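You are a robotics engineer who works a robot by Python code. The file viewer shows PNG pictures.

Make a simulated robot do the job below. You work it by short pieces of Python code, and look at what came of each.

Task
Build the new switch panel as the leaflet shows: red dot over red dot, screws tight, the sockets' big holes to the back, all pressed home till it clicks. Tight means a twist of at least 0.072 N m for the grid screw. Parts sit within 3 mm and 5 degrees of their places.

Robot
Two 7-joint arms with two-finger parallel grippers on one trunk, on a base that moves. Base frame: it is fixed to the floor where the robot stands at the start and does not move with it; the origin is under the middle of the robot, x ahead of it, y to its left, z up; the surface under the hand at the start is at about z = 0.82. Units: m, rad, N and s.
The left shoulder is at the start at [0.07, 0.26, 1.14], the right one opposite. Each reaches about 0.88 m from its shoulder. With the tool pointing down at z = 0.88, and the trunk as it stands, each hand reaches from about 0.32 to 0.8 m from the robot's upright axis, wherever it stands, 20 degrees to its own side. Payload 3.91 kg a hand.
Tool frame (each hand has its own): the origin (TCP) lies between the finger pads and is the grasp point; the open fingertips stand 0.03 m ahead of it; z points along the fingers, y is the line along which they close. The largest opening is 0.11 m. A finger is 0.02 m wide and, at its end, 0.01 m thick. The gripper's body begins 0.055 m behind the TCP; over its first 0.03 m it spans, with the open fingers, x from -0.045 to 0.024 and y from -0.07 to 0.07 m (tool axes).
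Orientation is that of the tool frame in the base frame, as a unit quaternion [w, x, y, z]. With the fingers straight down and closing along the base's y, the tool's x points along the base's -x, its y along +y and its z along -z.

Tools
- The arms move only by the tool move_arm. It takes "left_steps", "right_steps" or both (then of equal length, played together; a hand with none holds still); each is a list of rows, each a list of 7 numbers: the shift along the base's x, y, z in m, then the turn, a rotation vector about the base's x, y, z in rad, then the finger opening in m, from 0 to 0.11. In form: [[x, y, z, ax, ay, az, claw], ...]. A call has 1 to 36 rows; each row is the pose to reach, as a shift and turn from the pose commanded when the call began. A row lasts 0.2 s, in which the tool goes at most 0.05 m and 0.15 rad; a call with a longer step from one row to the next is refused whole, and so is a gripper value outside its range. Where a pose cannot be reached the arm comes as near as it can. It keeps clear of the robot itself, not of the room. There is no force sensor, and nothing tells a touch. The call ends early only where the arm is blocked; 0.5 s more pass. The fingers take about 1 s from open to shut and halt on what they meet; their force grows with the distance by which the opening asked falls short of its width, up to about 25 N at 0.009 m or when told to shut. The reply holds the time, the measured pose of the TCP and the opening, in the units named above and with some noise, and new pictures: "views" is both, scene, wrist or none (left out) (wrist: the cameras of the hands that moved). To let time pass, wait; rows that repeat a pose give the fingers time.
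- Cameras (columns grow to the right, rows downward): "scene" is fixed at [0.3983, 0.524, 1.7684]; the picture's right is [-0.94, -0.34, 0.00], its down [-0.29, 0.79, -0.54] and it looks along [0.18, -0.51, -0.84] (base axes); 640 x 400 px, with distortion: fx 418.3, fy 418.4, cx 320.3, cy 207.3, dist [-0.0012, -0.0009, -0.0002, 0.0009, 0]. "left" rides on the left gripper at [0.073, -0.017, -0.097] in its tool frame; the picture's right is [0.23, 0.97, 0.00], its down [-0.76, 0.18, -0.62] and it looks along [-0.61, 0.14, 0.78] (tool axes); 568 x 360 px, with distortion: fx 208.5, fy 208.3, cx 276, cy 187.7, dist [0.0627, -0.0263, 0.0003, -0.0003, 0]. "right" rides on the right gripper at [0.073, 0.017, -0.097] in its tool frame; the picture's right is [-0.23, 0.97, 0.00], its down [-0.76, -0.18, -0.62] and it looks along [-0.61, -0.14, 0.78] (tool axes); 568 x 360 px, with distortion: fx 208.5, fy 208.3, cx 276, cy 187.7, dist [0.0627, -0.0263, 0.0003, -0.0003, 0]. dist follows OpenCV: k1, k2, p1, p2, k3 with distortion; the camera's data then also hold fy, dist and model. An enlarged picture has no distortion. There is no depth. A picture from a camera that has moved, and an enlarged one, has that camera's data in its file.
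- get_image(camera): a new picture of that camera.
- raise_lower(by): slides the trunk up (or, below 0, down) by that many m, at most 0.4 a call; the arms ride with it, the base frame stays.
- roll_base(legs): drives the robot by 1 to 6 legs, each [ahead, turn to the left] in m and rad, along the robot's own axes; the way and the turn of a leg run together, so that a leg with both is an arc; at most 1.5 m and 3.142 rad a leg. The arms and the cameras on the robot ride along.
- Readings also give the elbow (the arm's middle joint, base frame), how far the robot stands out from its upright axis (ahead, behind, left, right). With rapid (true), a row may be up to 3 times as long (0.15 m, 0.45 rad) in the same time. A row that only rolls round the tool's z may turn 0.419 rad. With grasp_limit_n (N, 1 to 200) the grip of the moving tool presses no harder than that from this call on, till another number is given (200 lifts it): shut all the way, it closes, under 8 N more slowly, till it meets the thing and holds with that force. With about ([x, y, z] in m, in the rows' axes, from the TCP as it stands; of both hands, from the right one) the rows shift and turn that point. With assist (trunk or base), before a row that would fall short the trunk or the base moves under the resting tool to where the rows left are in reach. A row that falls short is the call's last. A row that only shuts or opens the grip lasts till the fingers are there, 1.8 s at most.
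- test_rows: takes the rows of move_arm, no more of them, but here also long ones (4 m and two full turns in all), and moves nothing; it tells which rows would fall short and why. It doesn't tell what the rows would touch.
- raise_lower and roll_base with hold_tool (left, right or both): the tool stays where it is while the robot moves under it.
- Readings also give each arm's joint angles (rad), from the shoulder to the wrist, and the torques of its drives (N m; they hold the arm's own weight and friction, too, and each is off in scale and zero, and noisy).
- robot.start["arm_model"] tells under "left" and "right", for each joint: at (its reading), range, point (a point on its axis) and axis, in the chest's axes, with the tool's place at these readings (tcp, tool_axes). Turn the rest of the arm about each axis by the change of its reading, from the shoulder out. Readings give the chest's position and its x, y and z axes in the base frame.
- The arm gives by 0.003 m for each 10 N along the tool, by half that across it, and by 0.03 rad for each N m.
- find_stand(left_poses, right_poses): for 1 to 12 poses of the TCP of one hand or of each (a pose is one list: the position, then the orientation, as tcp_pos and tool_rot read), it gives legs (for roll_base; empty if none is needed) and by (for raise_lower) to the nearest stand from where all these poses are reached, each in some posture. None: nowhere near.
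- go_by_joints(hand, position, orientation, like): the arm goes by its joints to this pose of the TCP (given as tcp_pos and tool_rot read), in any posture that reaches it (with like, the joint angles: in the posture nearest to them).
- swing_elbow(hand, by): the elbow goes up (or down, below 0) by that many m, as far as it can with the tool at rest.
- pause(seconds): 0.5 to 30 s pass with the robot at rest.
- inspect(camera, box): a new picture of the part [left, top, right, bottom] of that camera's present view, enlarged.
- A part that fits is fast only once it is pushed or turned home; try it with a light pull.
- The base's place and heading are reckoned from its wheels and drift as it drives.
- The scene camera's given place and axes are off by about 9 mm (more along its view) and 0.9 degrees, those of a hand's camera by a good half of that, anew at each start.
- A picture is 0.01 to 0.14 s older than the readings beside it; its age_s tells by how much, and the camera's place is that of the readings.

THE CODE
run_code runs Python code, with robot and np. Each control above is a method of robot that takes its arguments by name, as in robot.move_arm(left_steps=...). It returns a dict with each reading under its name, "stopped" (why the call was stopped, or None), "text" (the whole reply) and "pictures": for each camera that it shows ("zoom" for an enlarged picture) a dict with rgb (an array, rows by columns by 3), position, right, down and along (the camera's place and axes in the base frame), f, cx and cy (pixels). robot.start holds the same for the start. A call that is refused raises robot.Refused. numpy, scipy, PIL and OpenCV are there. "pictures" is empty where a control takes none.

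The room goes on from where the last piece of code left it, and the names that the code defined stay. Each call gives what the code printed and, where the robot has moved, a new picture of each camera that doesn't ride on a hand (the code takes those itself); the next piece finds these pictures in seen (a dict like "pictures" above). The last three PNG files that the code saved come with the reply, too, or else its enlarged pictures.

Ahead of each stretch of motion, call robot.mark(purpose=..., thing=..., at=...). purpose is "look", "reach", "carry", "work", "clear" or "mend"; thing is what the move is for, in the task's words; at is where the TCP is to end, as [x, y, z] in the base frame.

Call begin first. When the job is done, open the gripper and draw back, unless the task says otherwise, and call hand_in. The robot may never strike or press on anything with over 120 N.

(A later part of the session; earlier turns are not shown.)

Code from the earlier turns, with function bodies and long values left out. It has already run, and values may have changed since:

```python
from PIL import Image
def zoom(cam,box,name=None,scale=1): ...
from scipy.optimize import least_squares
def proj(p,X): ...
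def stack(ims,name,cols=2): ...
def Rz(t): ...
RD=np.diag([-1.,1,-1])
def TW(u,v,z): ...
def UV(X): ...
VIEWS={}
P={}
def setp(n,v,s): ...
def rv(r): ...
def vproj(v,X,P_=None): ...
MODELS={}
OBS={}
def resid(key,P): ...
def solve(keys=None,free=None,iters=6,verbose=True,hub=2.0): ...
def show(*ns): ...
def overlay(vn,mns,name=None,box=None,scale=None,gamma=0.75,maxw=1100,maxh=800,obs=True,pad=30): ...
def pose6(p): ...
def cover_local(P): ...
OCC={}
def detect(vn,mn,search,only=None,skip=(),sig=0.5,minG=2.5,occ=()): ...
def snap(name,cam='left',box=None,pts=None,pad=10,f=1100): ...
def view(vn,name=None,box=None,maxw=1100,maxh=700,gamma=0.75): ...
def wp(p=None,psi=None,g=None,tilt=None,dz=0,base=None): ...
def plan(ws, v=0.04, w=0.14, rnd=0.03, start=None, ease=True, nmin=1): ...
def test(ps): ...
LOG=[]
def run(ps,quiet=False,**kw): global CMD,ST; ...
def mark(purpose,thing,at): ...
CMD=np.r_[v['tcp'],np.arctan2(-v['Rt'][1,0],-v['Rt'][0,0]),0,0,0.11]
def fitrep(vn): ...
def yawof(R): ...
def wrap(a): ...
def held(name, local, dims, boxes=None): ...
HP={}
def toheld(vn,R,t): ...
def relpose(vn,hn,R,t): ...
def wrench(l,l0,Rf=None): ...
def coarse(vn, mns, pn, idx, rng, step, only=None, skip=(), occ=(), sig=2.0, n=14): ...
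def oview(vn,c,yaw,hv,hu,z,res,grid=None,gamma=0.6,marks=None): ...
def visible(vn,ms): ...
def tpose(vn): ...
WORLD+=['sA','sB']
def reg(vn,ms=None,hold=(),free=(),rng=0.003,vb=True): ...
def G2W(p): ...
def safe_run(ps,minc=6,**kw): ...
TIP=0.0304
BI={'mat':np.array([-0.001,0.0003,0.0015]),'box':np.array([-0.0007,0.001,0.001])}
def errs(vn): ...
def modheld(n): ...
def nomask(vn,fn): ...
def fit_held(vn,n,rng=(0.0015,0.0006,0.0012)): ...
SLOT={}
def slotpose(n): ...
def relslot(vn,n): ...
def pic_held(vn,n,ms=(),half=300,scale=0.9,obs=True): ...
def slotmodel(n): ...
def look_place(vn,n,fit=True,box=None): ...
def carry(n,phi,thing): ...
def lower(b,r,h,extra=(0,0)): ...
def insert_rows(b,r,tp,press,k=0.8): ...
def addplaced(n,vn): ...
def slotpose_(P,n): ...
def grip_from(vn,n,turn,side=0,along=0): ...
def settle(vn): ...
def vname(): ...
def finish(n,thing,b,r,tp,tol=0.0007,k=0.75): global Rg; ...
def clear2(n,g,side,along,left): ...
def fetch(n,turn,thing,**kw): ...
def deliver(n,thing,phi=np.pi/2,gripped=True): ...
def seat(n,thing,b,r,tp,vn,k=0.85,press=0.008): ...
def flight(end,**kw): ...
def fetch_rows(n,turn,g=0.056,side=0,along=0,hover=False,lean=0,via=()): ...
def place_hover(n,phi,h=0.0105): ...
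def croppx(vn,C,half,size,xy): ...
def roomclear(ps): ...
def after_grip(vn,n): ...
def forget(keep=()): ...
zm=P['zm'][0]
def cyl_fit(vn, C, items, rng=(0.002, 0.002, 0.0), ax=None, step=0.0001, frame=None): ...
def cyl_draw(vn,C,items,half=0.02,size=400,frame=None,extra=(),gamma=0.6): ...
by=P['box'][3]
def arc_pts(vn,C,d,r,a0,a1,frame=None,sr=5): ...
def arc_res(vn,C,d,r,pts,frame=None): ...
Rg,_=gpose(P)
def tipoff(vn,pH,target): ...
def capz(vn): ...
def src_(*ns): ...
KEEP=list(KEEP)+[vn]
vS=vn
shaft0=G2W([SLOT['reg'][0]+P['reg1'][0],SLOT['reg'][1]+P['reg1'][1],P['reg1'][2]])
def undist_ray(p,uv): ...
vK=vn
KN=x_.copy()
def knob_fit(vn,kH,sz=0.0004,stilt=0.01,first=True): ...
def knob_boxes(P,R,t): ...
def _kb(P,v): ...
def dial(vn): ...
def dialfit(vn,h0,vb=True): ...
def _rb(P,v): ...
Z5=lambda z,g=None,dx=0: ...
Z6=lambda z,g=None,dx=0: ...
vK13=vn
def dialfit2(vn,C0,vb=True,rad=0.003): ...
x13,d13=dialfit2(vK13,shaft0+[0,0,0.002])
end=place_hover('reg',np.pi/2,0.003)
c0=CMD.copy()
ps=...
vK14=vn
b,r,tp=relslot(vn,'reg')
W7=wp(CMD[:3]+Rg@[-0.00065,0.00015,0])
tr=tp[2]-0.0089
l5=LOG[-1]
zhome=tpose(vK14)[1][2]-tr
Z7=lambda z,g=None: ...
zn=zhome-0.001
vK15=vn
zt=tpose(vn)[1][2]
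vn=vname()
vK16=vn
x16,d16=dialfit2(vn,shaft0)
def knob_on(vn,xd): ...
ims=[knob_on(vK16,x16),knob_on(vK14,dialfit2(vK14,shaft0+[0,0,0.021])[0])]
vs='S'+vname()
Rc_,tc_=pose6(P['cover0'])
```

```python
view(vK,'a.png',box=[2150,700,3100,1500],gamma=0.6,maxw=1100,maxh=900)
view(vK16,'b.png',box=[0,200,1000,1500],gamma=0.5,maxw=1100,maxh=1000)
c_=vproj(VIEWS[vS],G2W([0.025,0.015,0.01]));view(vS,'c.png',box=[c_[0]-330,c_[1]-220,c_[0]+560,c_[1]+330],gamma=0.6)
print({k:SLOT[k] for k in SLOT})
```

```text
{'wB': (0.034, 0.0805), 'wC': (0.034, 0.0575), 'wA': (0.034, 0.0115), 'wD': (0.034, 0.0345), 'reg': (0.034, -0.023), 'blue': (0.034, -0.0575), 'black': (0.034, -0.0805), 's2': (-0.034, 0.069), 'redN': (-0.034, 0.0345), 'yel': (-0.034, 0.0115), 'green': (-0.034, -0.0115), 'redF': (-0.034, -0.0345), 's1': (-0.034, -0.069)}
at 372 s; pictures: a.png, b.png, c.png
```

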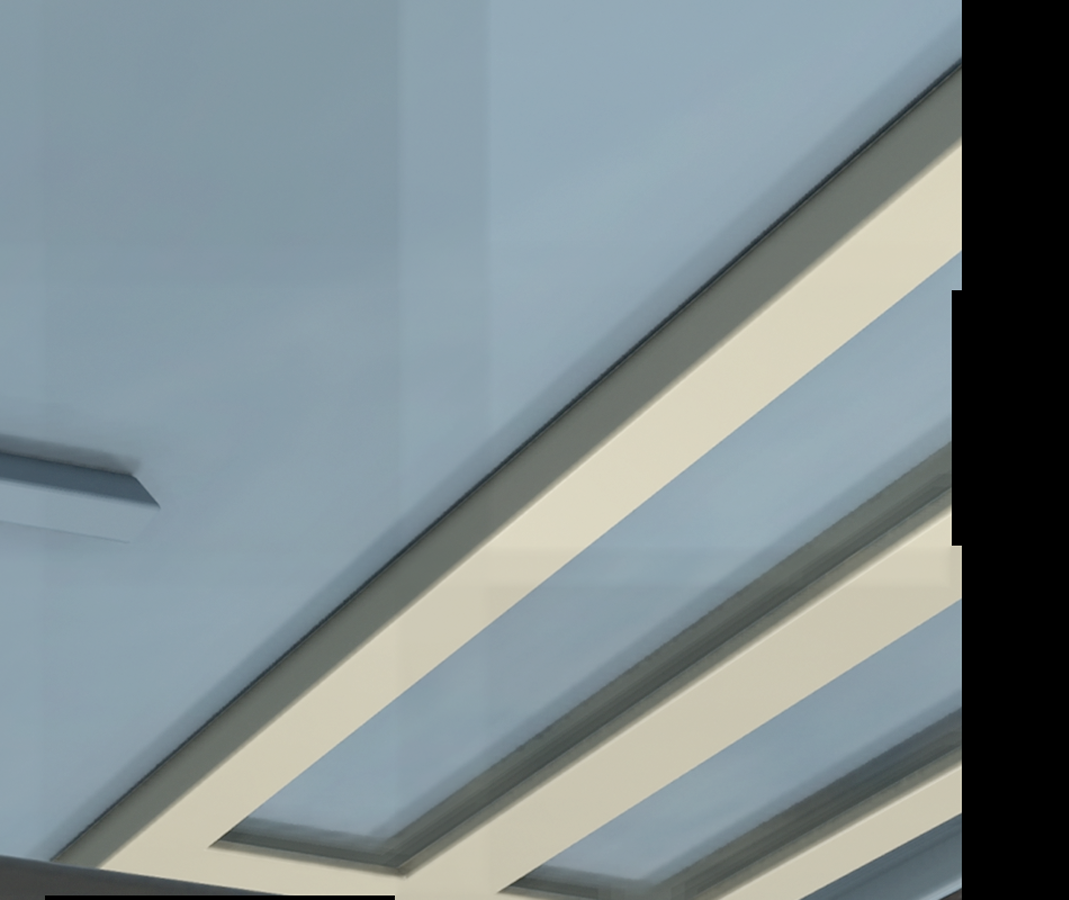

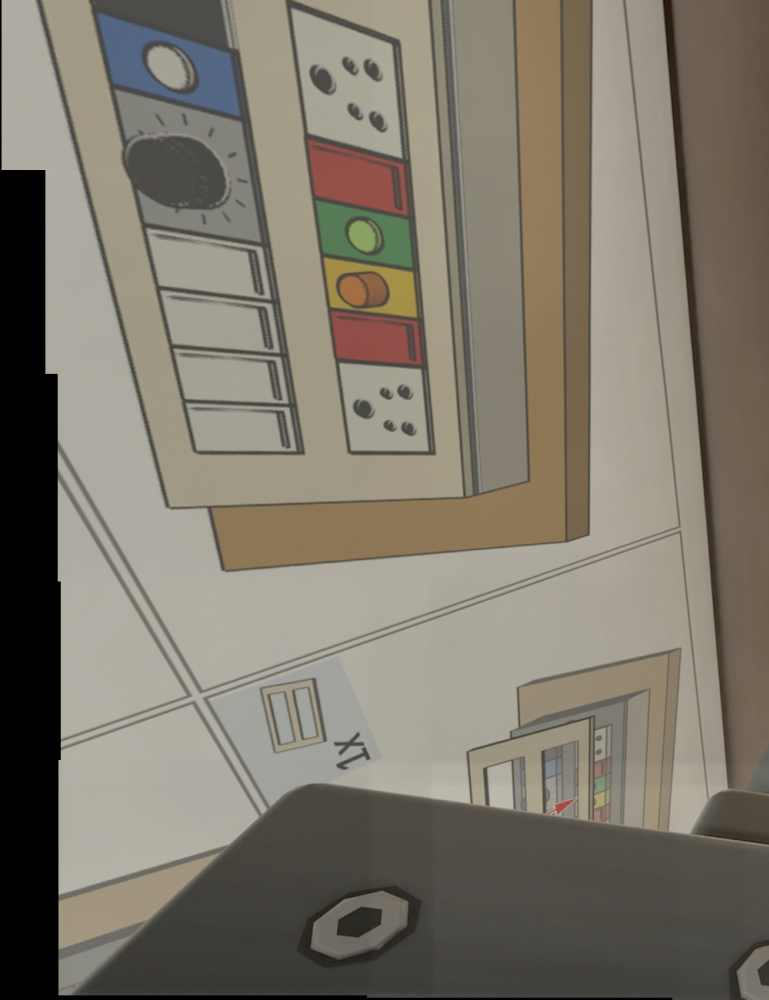

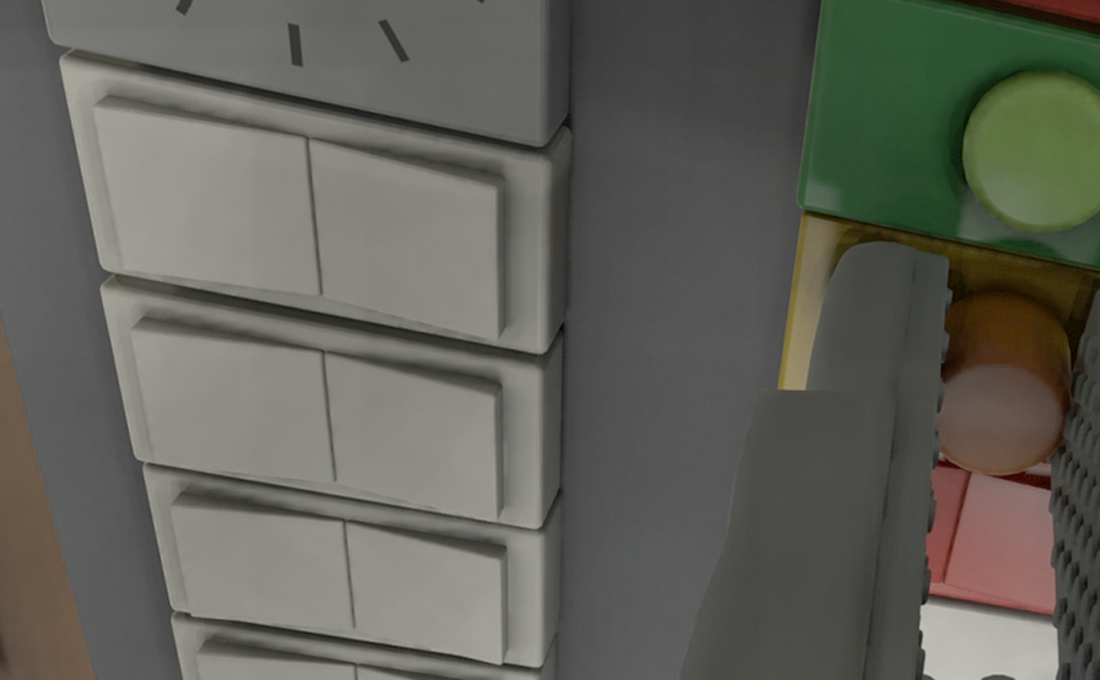

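```python
forget(keep=('S0','L0','L1',vK16))
CDEP=0.0037
Rc_,tc_=pose6(P['cover0']);tgC=tc_+[0,0,TIP-CDEP];psiC=P['cover0'][3]+np.pi/2
end=wp(tgC+[0,0,0.016]-BI['mat'],psiC,g=0.036)
ps=flight(end,lift=0.055,first=[wp(g=0.054,dz=-0.0018)],top=0.008,tail=(0.003,0))
for p_ in ps: print(UV(p_).round(3),p_[2].round(3),p_[6].round(3),roomclear([p_]))
print(test(ps))
```

```text
[-0.116  0.569] 0.921 0.054 (248, 89)
[-0.116  0.569] 0.94 0.054 (248, 98)
[-0.109  0.568] 0.974 0.054 (248, 115)
[-0.072  0.566] 0.975 0.052 (251, 118)
[-0.035  0.563] 0.975 0.051 (253, 120)
[0.002 0.561] 0.975 0.05 (255, 122)
[0.039 0.558] 0.975 0.048 (258, 124)
[0.077 0.556] 0.975 0.047 (260, 126)
[0.113 0.553] 0.971 0.046 (263, 126)
[0.15  0.551] 0.964 0.044 (265, 125)
[0.187 0.549] 0.958 0.043 (268, 124)
[0.223 0.546] 0.951 0.041 (270, 133)
[0.26  0.544] 0.945 0.04 (273, 157)
[0.296 0.541] 0.938 0.039 (275, 180)
[0.333 0.539] 0.932 0.037 (278, 179)
[0.368 0.536] 0.922 0.036 (280, 185)
[0.371 0.536] 0.895 0.036 (280, 188)
[0.371 0.536] 0.882 0.036 (280, 188)
[0.371 0.536] 0.877 0.036 (280, 188)
[0.371 0.536] 0.874 0.036 (280, 188)
every row is in reach
at 372 s; pictures: scene
```

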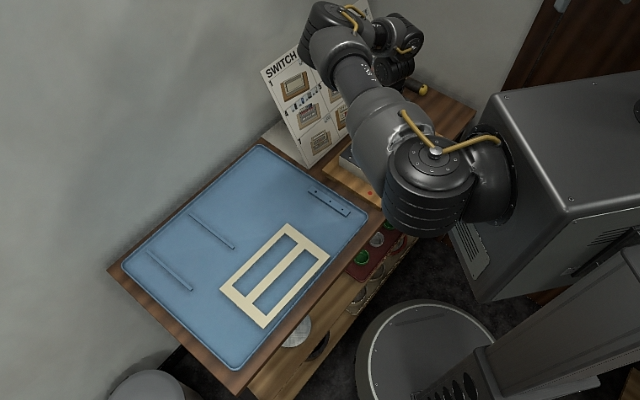

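```python
ps=flight(end,lift=0.055,first=[wp(g=0.054)],top=0.008,tail=(0.003,0))
mark('reach','cover',tgC); safe_run(ps)
vn=vname(); snap(vn); vC1=vn; KEEP.append(vn)
reg(vn,['cover0'],rng=0.003);print(errs(vn))
R_,t_=tpose(vn);print('cover in tool',((R_@RD).T@(tc_-t_)*1000).round(2),np.degrees(wrap(P['cover0'][3]-yawof(R_))))
overlay(vn,['cover0'],'a.png',box=[0,0,3164,1500],maxw=1400,gamma=0.7)
c_=vproj(VIEWS[vn],tc_+Rc_@[0,0.085,0]);view(vn,'b.png',box=[c_[0]-400,c_[1]-250,c_[0]+400,c_[1]+100],gamma=0.6)
```

```text
rows 19 clear (248, 90) t377.3 err mm [-2.34  1.77  2.06] mrad [-3.6  1.5  2.4] g 0.0359 q [ 1.25  1.45 -2.21  2.17 -0.71 -0.52 -1.99] tau7 0.0 cz 1.339 
coarse [-0.  -2.4 -0.6] 2.91 L109 cover0:6,1.2
v_L109 [ 0.67 -0.25 -0.62  0.13 -0.98  0.3 ] +- [0.19 0.47 0.08 1.02 0.95 0.57]
true-cmd [-1.67  1.51  1.44] [-3.5  0.5  2.7]
cover in tool [ -0.74  -0.49 -42.74] -90.15412928063591
at 377 s; pictures: scene, a.png, b.png
```

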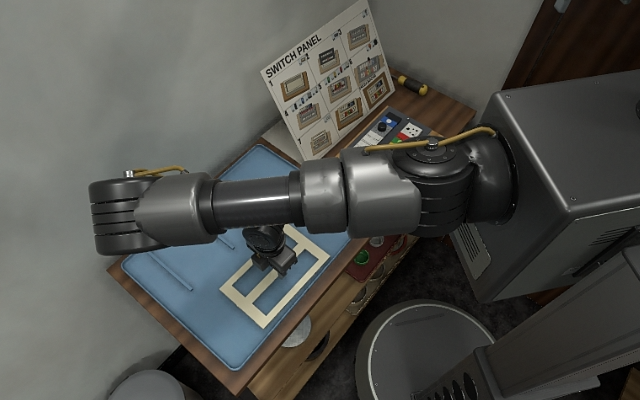

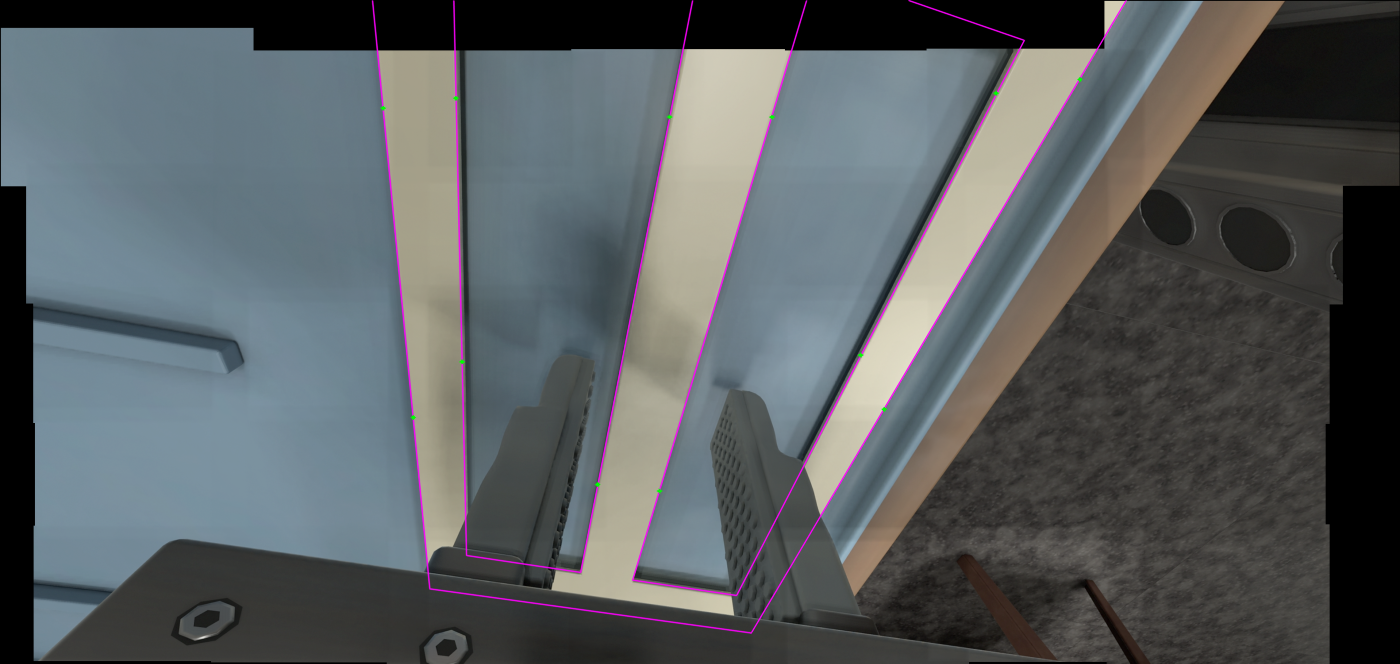

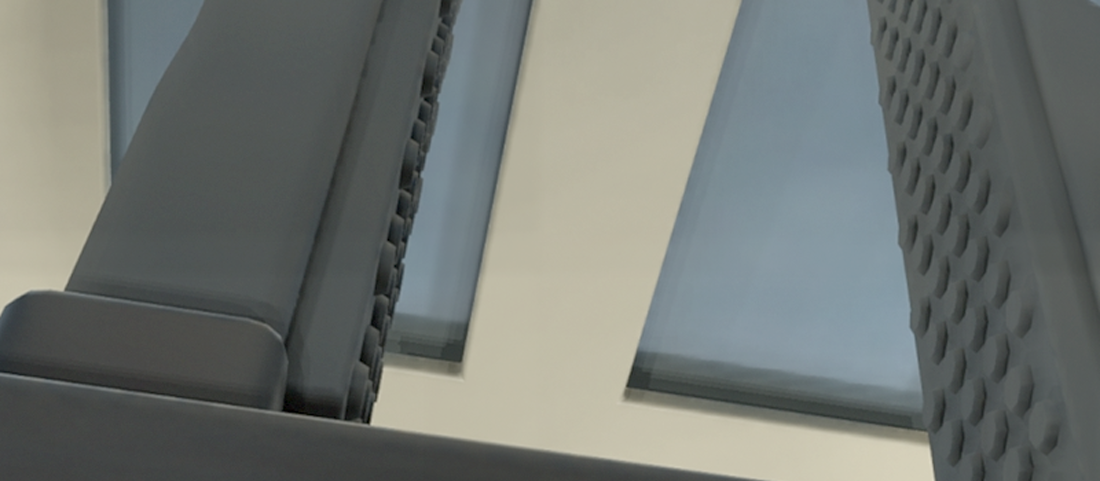

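```python
CDEP=0.0043;tgC=tc_+[0,0,TIP-CDEP]
R_,t_=tpose(vC1);Wg=wp(CMD[:3]+tgC-t_);Wg[2]=tgC[2]-0.0012;h_=CMD[2]-Wg[2];print(h_)
mark('reach','cover',tgC)
run([wp(dz=h_*0.72,base=Wg),wp(dz=h_*0.36,base=Wg),wp(dz=h_*0.1,base=Wg),Wg,wp(g=0.010,base=Wg)])
vn=vname(); snap(vn); vC2=vn; KEEP.append(vn)
WORLD.remove('cover0')
p_=toheld(vn,Rc_,tc_);p_[1]=0;setp('covH',p_,[0.001,0.0004,0.001,0.008,0.01,0.015]);held('covH',cover_local,['cd']);show('covH')
def fit_cov(vn,rng=(0.001,0.001,0.001)):
    for k in [k for k in OBS if k[1]=='covH']: del OBS[k]
    def f():
        c=coarse(vn,'covH','covH',[0,1,2],rng,[0.0002]*3,sig=1.5,n=10)
        for sr in(6,3):
            detect(vn,'covH',sr,sig=0.6,minG=2);solve([(vn,'covH')],free=['covH'],verbose=False)
        return c
    c=f();print('held',c[0],round(c[1],2),list(OBS[(vn,'covH')]),resid((vn,'covH'),P).round(1));show('covH')
fit_cov(vn)
overlay(vn,['covH'],'a.png',box=[500,0,3164,1500],maxw=1400,gamma=0.7)
```

```text
0.01639999999999997
t379.1 err mm [-1.43  0.52  2.36] mrad [-2.4 -0.   4.8] g 0.0213 q [ 1.13  1.42 -2.13  2.13 -0.67 -0.52 -2.01] tau7 0.01 cz 1.339 
covH [    0.9      0.     -27.26 -1575.57    -0.09    -2.56] +- [ 0.  0. -0. -0. -0. -0.]
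held [ 0.4 -0.2  0.2] 1.77 ['of', 'ob', 'wBf', 'wBb', 'wFf', 'wFb'] [-0.3 -0.6 -1.1  0.1  0.2  0.6  1.9  0.1  4.9  2.  -1.7 -1.1]
covH [    0.9     -0.16   -26.88 -1573.42     0.54    -3.22] +- [1.   0.04 0.07 0.58 1.13 1.2 ]
at 379 s; pictures: scene, a.png
```

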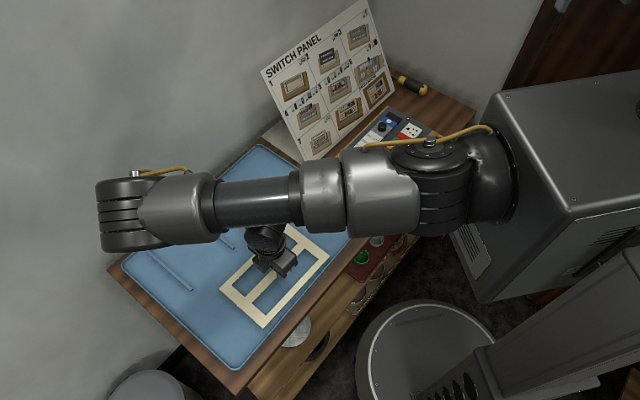

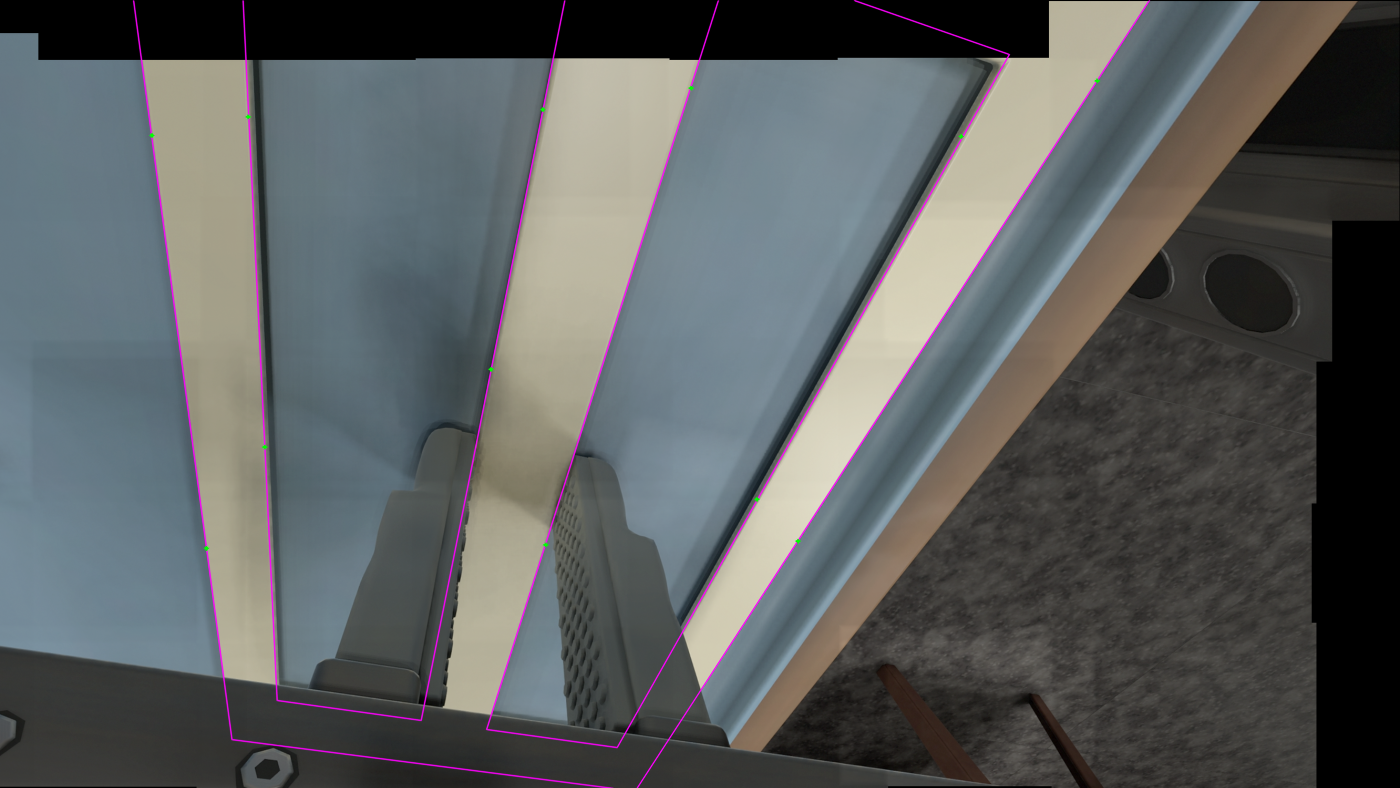

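```python
def cov_end(vn,pic=True):
    v=VIEWS[vn];Rh,th=HP['covH'](P,v);C=th+Rh@[-0.053,-0.0915,0]
    ims=[];yaw=np.arctan2(Rh[1,0],Rh[0,0])
    d=oview(vn,C,yaw,0.008,0.008,C[2],0.00004,gamma=0.7,marks=[th+Rh@[-0.0571,-0.0927,0]])
    return d
d1=cov_end(vC2)
C=tc_+Rc_@[0,0.0927,0];d2=oview(vC1,C,P['cover0'][3],0.03,0.008,C[2],0.0001,gamma=0.7,marks=[tc_+Rc_@[x,0.0927,0] for x in(-0.011,0.011,-0.02)])
stack([d1,d2],'a.png')
c_=vproj(VIEWS[vC2],HP['covH'](P,VIEWS[vC2])[1]+HP['covH'](P,VIEWS[vC2])[0]@[-0.0571,-0.0927,0]);print(c_)
overlay(vC2,['covH'],'b.png',box=[c_[0]-250,c_[1]-30,c_[0]+60,c_[1]+130],scale=3.5,gamma=0.7)
```

```text
[2420.2714  103.6672]
at 379 s; pictures: a.png, b.png
```

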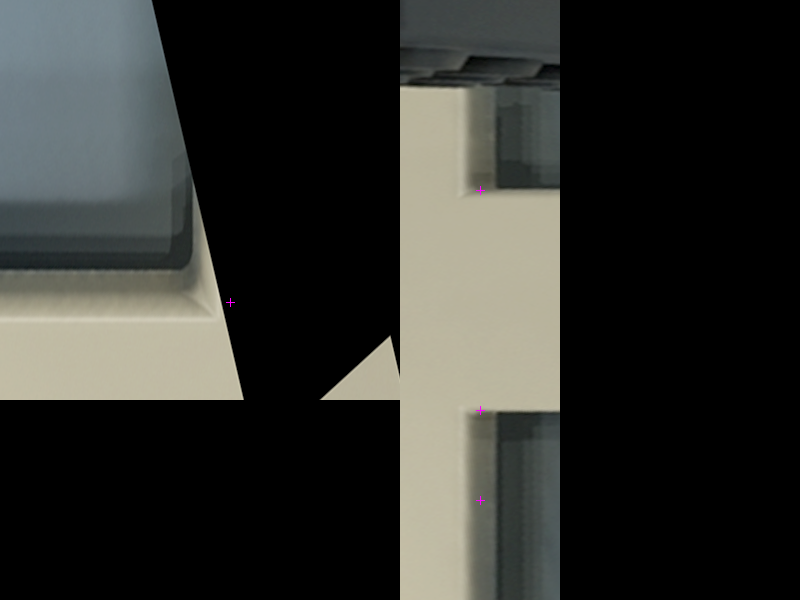

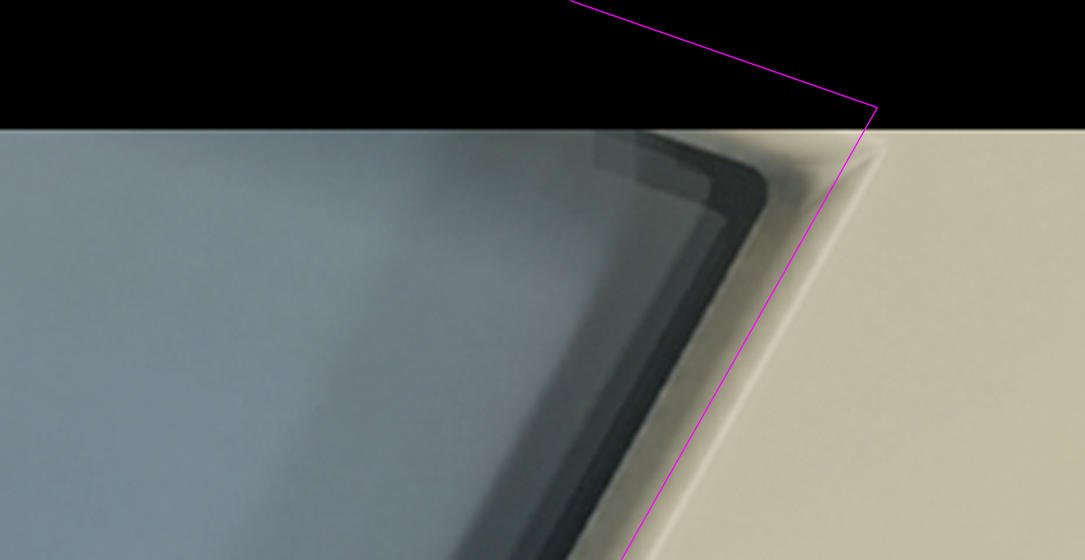

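```python
p_=P['covH'].copy();p_[0]=0.00215;setp('covH',p_,[0.0003,0.0004,0.001,0.008,0.02,0.03])
def cov_boxes(P,R,t):
    hl,hw,il,xi,xo,th=P['cd']
    return [(R,t,[a,c,-d],[b,e,0]) for a,b,c,e,d in((-xi,xi,-hl,hl,0.002),(xo,hw,-hl,hl,0.0066),(-hw,-xo,-hl,hl,0.0066),(-hw,hw,il,hl,0.0066),(-hw,hw,-hl,-il,0.0066))]
held('covH',cover_local,['cd'],cov_boxes)
OCC['knob']=lambda P,v:[(Rg,shaft0,[-0.0125,-0.0125,0],[0.0125,0.0125,0.0165])]
OCC['fuse']=lambda P,v:[(Rg,G2W([-0.034,0.0115,0.009]),[-0.007,-0.007,0],[0.007,0.007,0.016])]
gyaw=np.arctan2(Rg[1,0],Rg[0,0]);psi=gyaw-P['covH'][3]+0.004
print(np.degrees(gyaw-by),Rg)
top=G2W([0,0,0.021]);end=wp(top-Rz(psi-0.004)@P['covH'][:3]-BI['box'],psi,tilt=(0,0))
ws=[wp(dz=0.05),wp(TW(0.19,0.535,0.978),psi=psi),wp(np.r_[end[:2],0.978],base=end),wp(dz=0.014,base=end)]
ps=plan(ws,v=0.036,rnd=0.016)+[wp(dz=h,base=end) for h in (0.008,0.003,0)]
ps=[wp(dz=0.004)]+ps
for p_ in ps: print(UV(p_).round(3),p_[2].round(3),roomclear([p_]))
mark('carry','cover',end[:3]-[0,0,0.0047]); safe_run(ps)
vn=vname(); snap(vn); vC3=vn; KEEP.append(vn)
fit_cov(vn,rng=(0.0002,0.001,0.0012))
overlay(vn,['covH'],'a.png',box=[500,0,3164,1500],maxw=1400,gamma=0.7)
```

```text
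-0.04234389621429997 [[ 0.9415  0.3371 -0.0014]
 [-0.3371  0.9415  0.0002]
 [ 0.0013  0.0003  1.    ]]
[0.37  0.537] 0.862 (280, 187)
[0.37  0.537] 0.875 (280, 187)
[0.364 0.537] 0.908 (280, 180)
[0.332 0.536] 0.923 (280, 176)
[0.299 0.536] 0.935 (280, 182)
[0.267 0.536] 0.948 (280, 165)
[0.234 0.535] 0.961 (281, 145)
[0.201 0.535] 0.973 (281, 144)
[0.167 0.535] 0.978 (281, 146)
[0.132 0.535] 0.978 (281, 146)
[0.097 0.535] 0.978 (281, 146)
[0.062 0.535] 0.978 (281, 146)
[0.027 0.535] 0.978 (281, 146)
[-0.008  0.535] 0.978 (281, 146)
[-0.043  0.535] 0.978 (281, 146)
[-0.078  0.535] 0.978 (281, 146)
[-0.094  0.535] 0.962 (281, 138)
[-0.094  0.535] 0.95 (281, 132)
[-0.094  0.535] 0.944 (281, 129)
[-0.094  0.535] 0.939 (281, 126)
[-0.094  0.535] 0.936 (281, 125)
rows 21 clear (280, 125) t383.7 err mm [-0.48 -0.13  1.57] mrad [-2.1 -5.1 -3.4] g 0.0213 q [ 1.49  0.22 -1.96  1.55 -1.17 -0.08 -1.14] tau7 0.03 cz 1.341 
held [0.2 0.  0. ] 2.02 ['of', 'ob', 'wBf', 'wBb', 'wFf', 'wFb'] [-0.6 -0.4 -0.1 -0.5  0.9  0.3 -0.   0.8  4.2  2.7 -1.8 -1.9]
covH [    2.15    -0.21   -26.84 -1573.9      1.78    -4.61] +- [0.3  0.04 0.08 0.56 1.12 1.15]
at 384 s; pictures: scene, a.png
```

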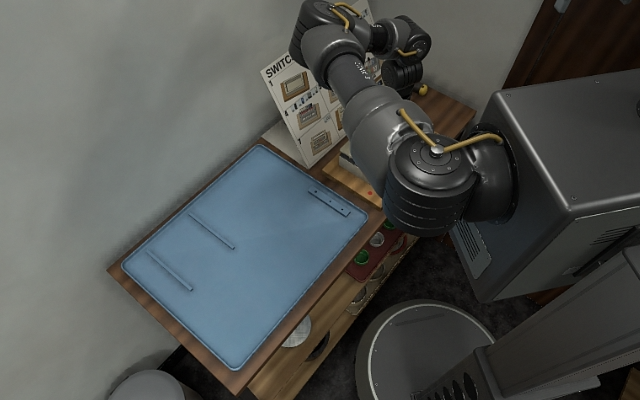

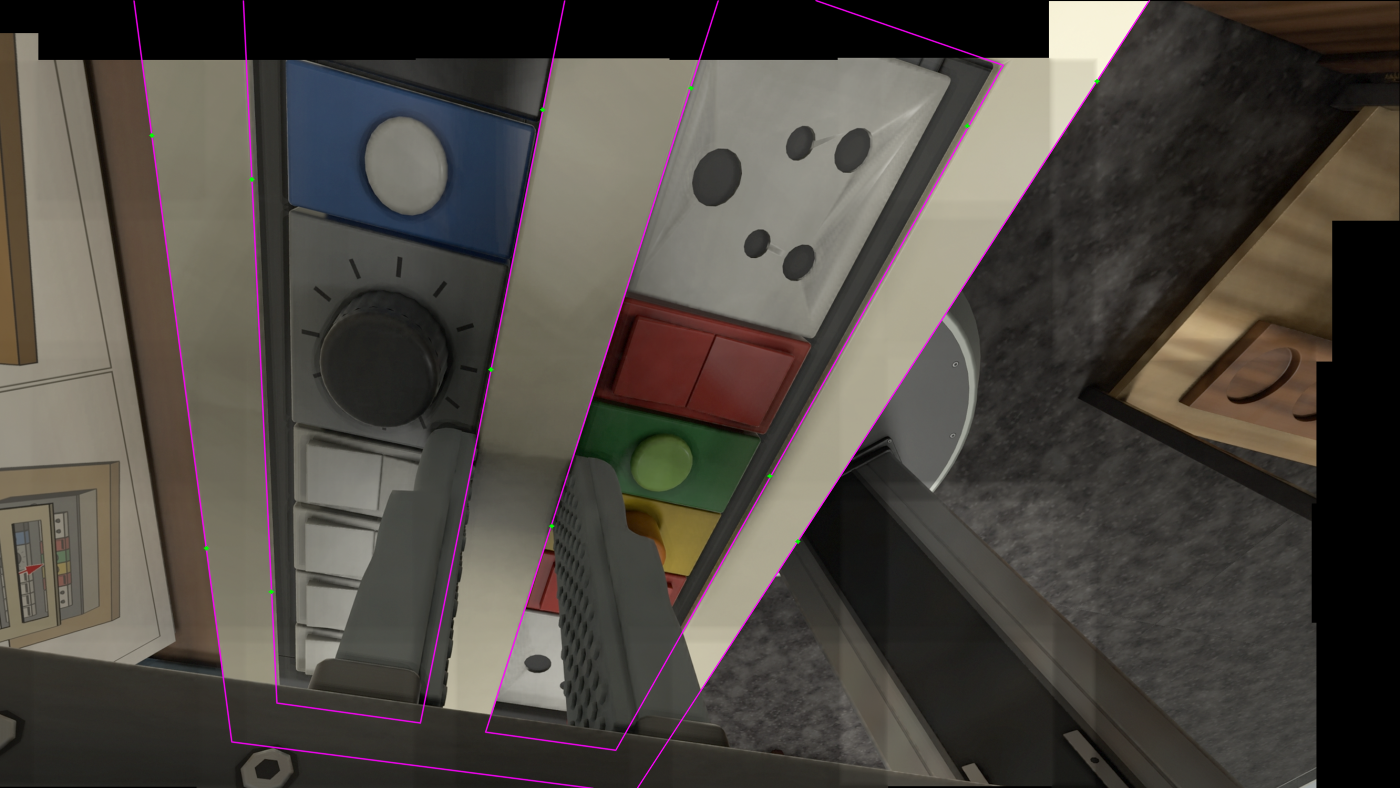

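```python
MODW=[m for m in WORLD if m.endswith('1')]
def look_cov(vn):
    reg(vn,MODW,hold=['covH','knob','fuse']);print(errs(vn))
    d,r=relpose(vn,'covH',Rg,G2W([0,0,0]));R_,t_=tpose(vn)
    print('cover vs grid',d.round(2),'mrad',r.round(1),'tips',(Rg.T@(t_-G2W([0,0,0]))*1000-[0,0,TIP*1000]).round(2));return d/1000,r/1000
d_,r_=look_cov(vC3)
try: dialfit2(vC3,shaft0)
except Exception as e: print(e)
overlay(vC3,['covH']+MODW,'a.png',box=[800,50,2500,1400],maxw=1400,maxh=1100,gamma=0.6)
c_=proj(robot.get_image(camera='right')['pictures']['right'],G2W([0,0,0.015]))
z_=zoom('right',[c_[0]-80,c_[1]-52,c_[0]+84,c_[1]+52])
Image.fromarray((255*(z_['rgb']/255)**0.7).astype(np.uint8)).resize((1136,720),Image.LANCZOS).save('b.png')
```

```text
coarse [ 0.3  0.3 -0.9] 1.94 L111 covH:6,1.0 wA1:2,0.8 wD1:1,2.3 blue1:4,2.0 black1:2,1.2 redN1:1,0.2 green1:4,2.0 redF1:4,1.1 s11:4,0.9 reg1:4,2.3
v_L111 [ 0.19  0.12 -0.58 -0.36  0.98  1.69] +- [0.05 0.05 0.07 1.07 0.95 0.41]
true-cmd [-0.28 -0.01  0.99] [-2.5 -4.1 -1.8]
cover vs grid [ 1.24  0.12 20.63] mrad [ 3.3 -1.5  1.8] tips [ 0.95 -2.   17.07]
L111 dial n 8 [  0.26   0.34  -0.8    0.67   8.03 -10.93] rms 0.16
at 384 s; pictures: a.png, b.png
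```

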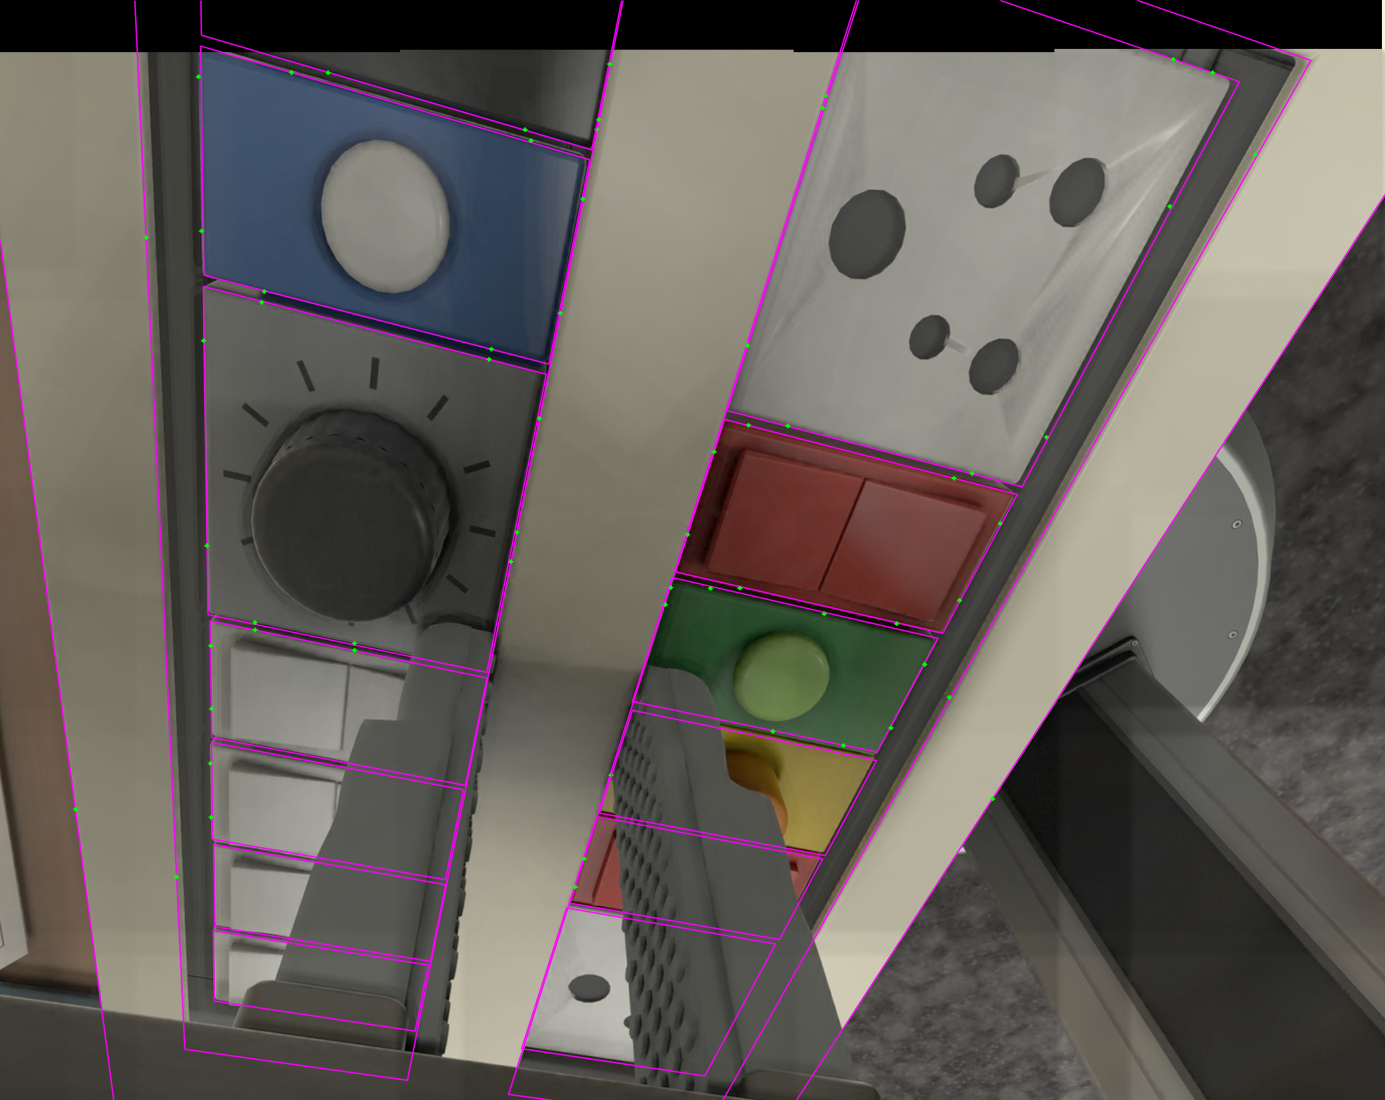

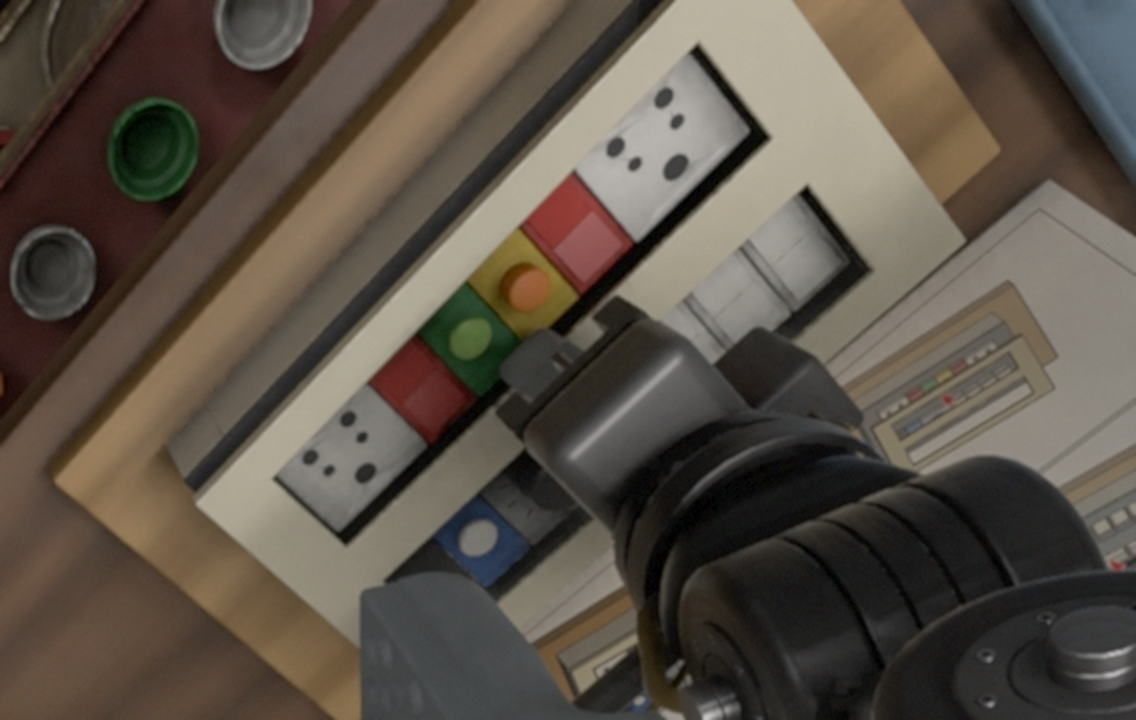

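```python
def look_cov(vn,fit=False):
    v=VIEWS[vn]
    if fit: fit_cov(vn,rng=(0.0002,0.0005,0.0006))
    occ=list(WORLD)+['covH','knob','fuse'];ms=visible(vn,MODW)
    for k in [k for k in OBS if k[0]==vn and k[1]!='covH']: del OBS[k]
    sk={}
    for m in ms:
        F=MODELS[m][1](P,v);xs={k:abs((Rg.T@(np.mean(X,0)-G2W([0,0,0])))[0]) for k,X in F.items()};sk[m]=tuple(k for k in xs if xs[k]<0.02)
    if not np.any(P['v_'+vn]): print(coarse(vn,ms,'v_'+vn,[0,1,2],[0.002]*3,[0.0003]*3,occ=occ,n=8))
    for sr in(6,4,3):
        for m in ms: detect(vn,m,sr,skip=sk[m],occ=occ,sig=1.0,minG=1.5)
        solve([(vn,m) for m in ms],free=['v_'+vn],verbose=False)
    fitrep(vn);show('v_'+vn);print(errs(vn))
    d,r=relpose(vn,'covH',Rg,G2W([0,0,0]));R_,t_=tpose(vn)
    print('cover vs grid',d.round(2),'mrad',r.round(1),'tips',(Rg.T@(t_-G2W([0,0,0]))*1000-[0,0,TIP*1000]).round(2));return d/1000,r/1000
d_,r_=look_cov(vC3);dialfit2(vC3,shaft0);dialfit(vC3,0)
overlay(vC3,MODW,'a.png',box=[800,50,2500,1400],maxw=1400,maxh=1100,gamma=0.6)
```

```text
L111 covH:6,1.0 wA1:2,1.2 wD1:1,1.2 blue1:3,1.2 black1:1,0.7 green1:3,2.7 redF1:3,0.6 s11:3,0.9 reg1:3,1.4
v_L111 [-0.03  0.18 -0.52 -0.66 -0.55  1.26] +- [0.07 0.05 0.07 1.09 1.04 0.45]
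true-cmd [-0.5   0.04  1.05] [-2.8 -5.6 -2.2]
cover vs grid [ 1.06  0.1  20.69] mrad [ 3.6 -3.1  1.3] tips [ 0.73 -2.02 17.13]
L111 dial n 8 [  0.08   0.31  -0.69   0.72   8.19 -11.95] rms 0.14
L111 dial n 8 [ 0.05  0.27 -0.6   2.85] rms 0.3
at 384 s; pictures: a.png
```

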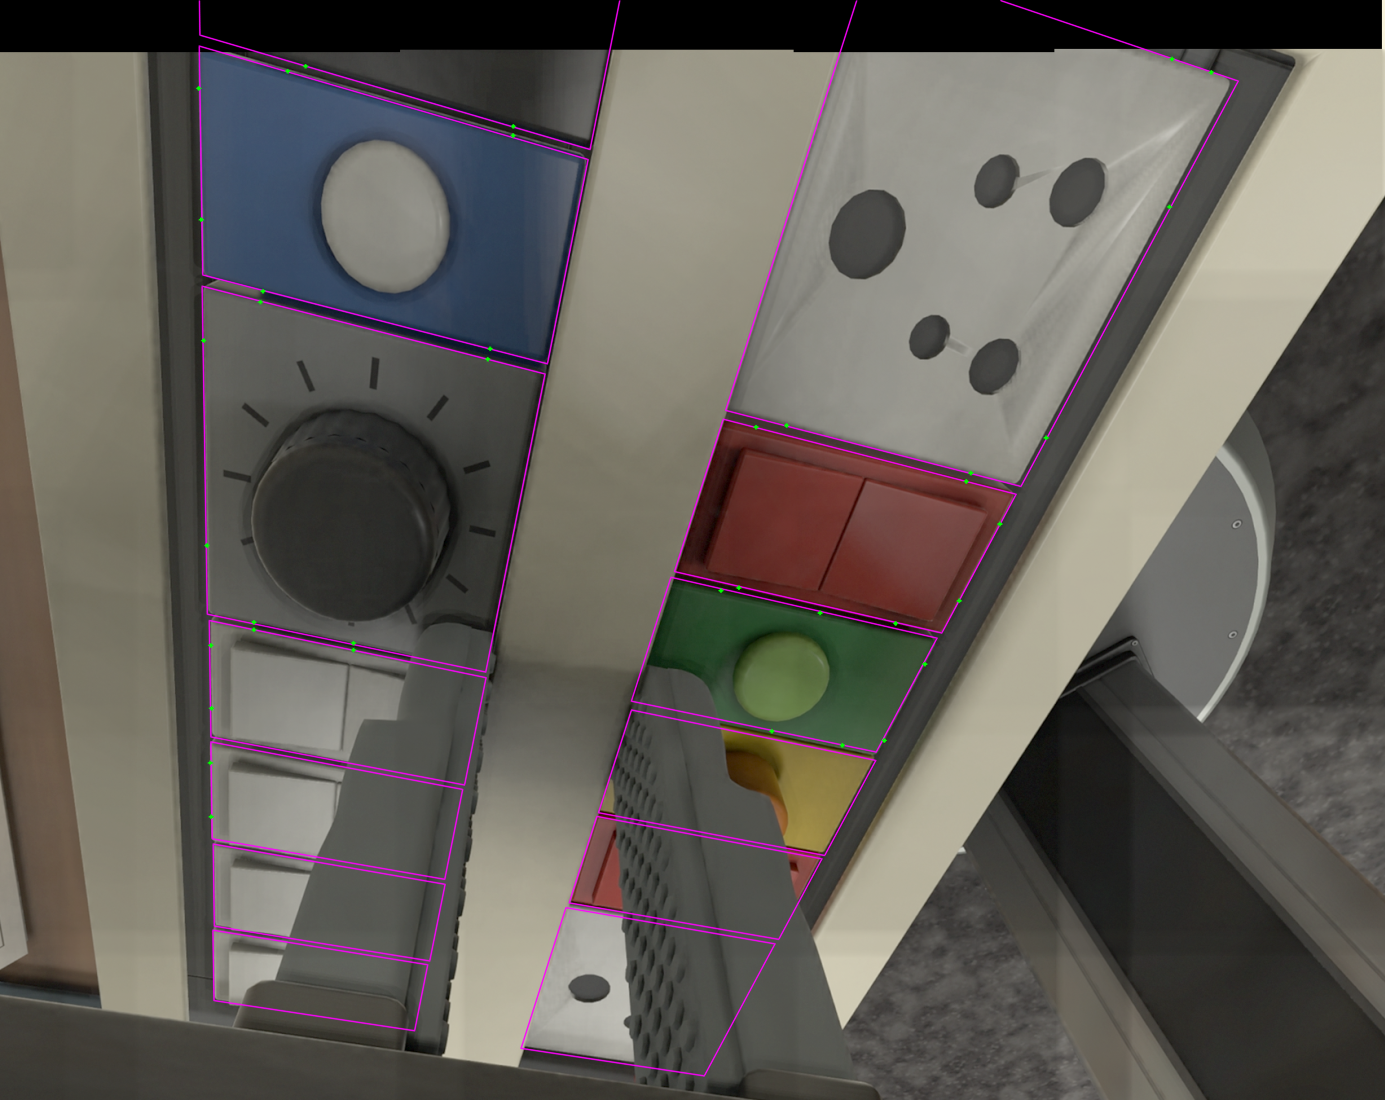

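```python
W8=wp(CMD[:3]+Rg@[-0.001,-0.0001,0])
mark('carry','cover',W8[:3]-[0,0,0.0045])
run([wp(dz=-z,base=W8) for z in (0.002,0.0037,0.0045)])
vn=vname(); snap(vn); vC4=vn; KEEP.append(vn)
d_,r_=look_cov(vn,fit=True);dialfit(vn,0)
Rh,th=HP['covH'](P,VIEWS[vn])
c_=vproj(VIEWS[vn],th+Rh@[-0.0571,-0.0927,0])
stack([overlay(vn,['covH'],box=[800,50,2500,1400],maxw=1000,maxh=800,gamma=0.6,obs=False),overlay(vn,['covH','s11'],box=[c_[0]-280,c_[1]-30,c_[0]+50,c_[1]+250],scale=2.5,gamma=0.7,obs=False)],'a.png')
```

```text
t384.4 err mm [-0.97 -0.38  1.73] mrad [-1.1 -3.7 -3. ] g 0.0213 q [ 1.48  0.22 -1.96  1.54 -1.16 -0.08 -1.14] tau7 -0.02 cz 1.341 
held [-0.2  0.1  0. ] 1.45 ['of', 'ob', 'wBf', 'wBb', 'wFf', 'wFb'] [-0.6 -0.3 -0.3 -0.5  0.7  0.3  0.5  0.7  3.9  2.6 -2.2 -1.9]
covH [    2.15    -0.21   -26.83 -1573.71     1.84    -4.56] +- [0.3  0.04 0.08 0.57 1.13 1.16]
(array([0.1, 0.7, 0.4]), np.float64(1.6624640351604052))
L112 covH:6,1.0 wA1:2,1.2 wD1:1,1.5 blue1:3,1.2 black1:1,0.7 yel1:1,3.0 green1:3,2.1 redF1:3,1.0 s11:3,0.5 reg1:3,1.6
v_L112 [ 0.33  0.72 -0.03 -0.17 -0.74  1.04] +- [0.07 0.05 0.07 1.05 1.04 0.47]
true-cmd [-0.64  0.34  1.7 ] [-1.3 -4.5 -2. ]
cover vs grid [-0.21  0.26 16.85] mrad [ 4.5 -1.5  1.8] tips [-0.5  -1.89 13.28]
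L112 dial n 8 [ 0.09  0.33 -0.73  2.45] rms 0.3
at 384 s; pictures: scene, a.png
```

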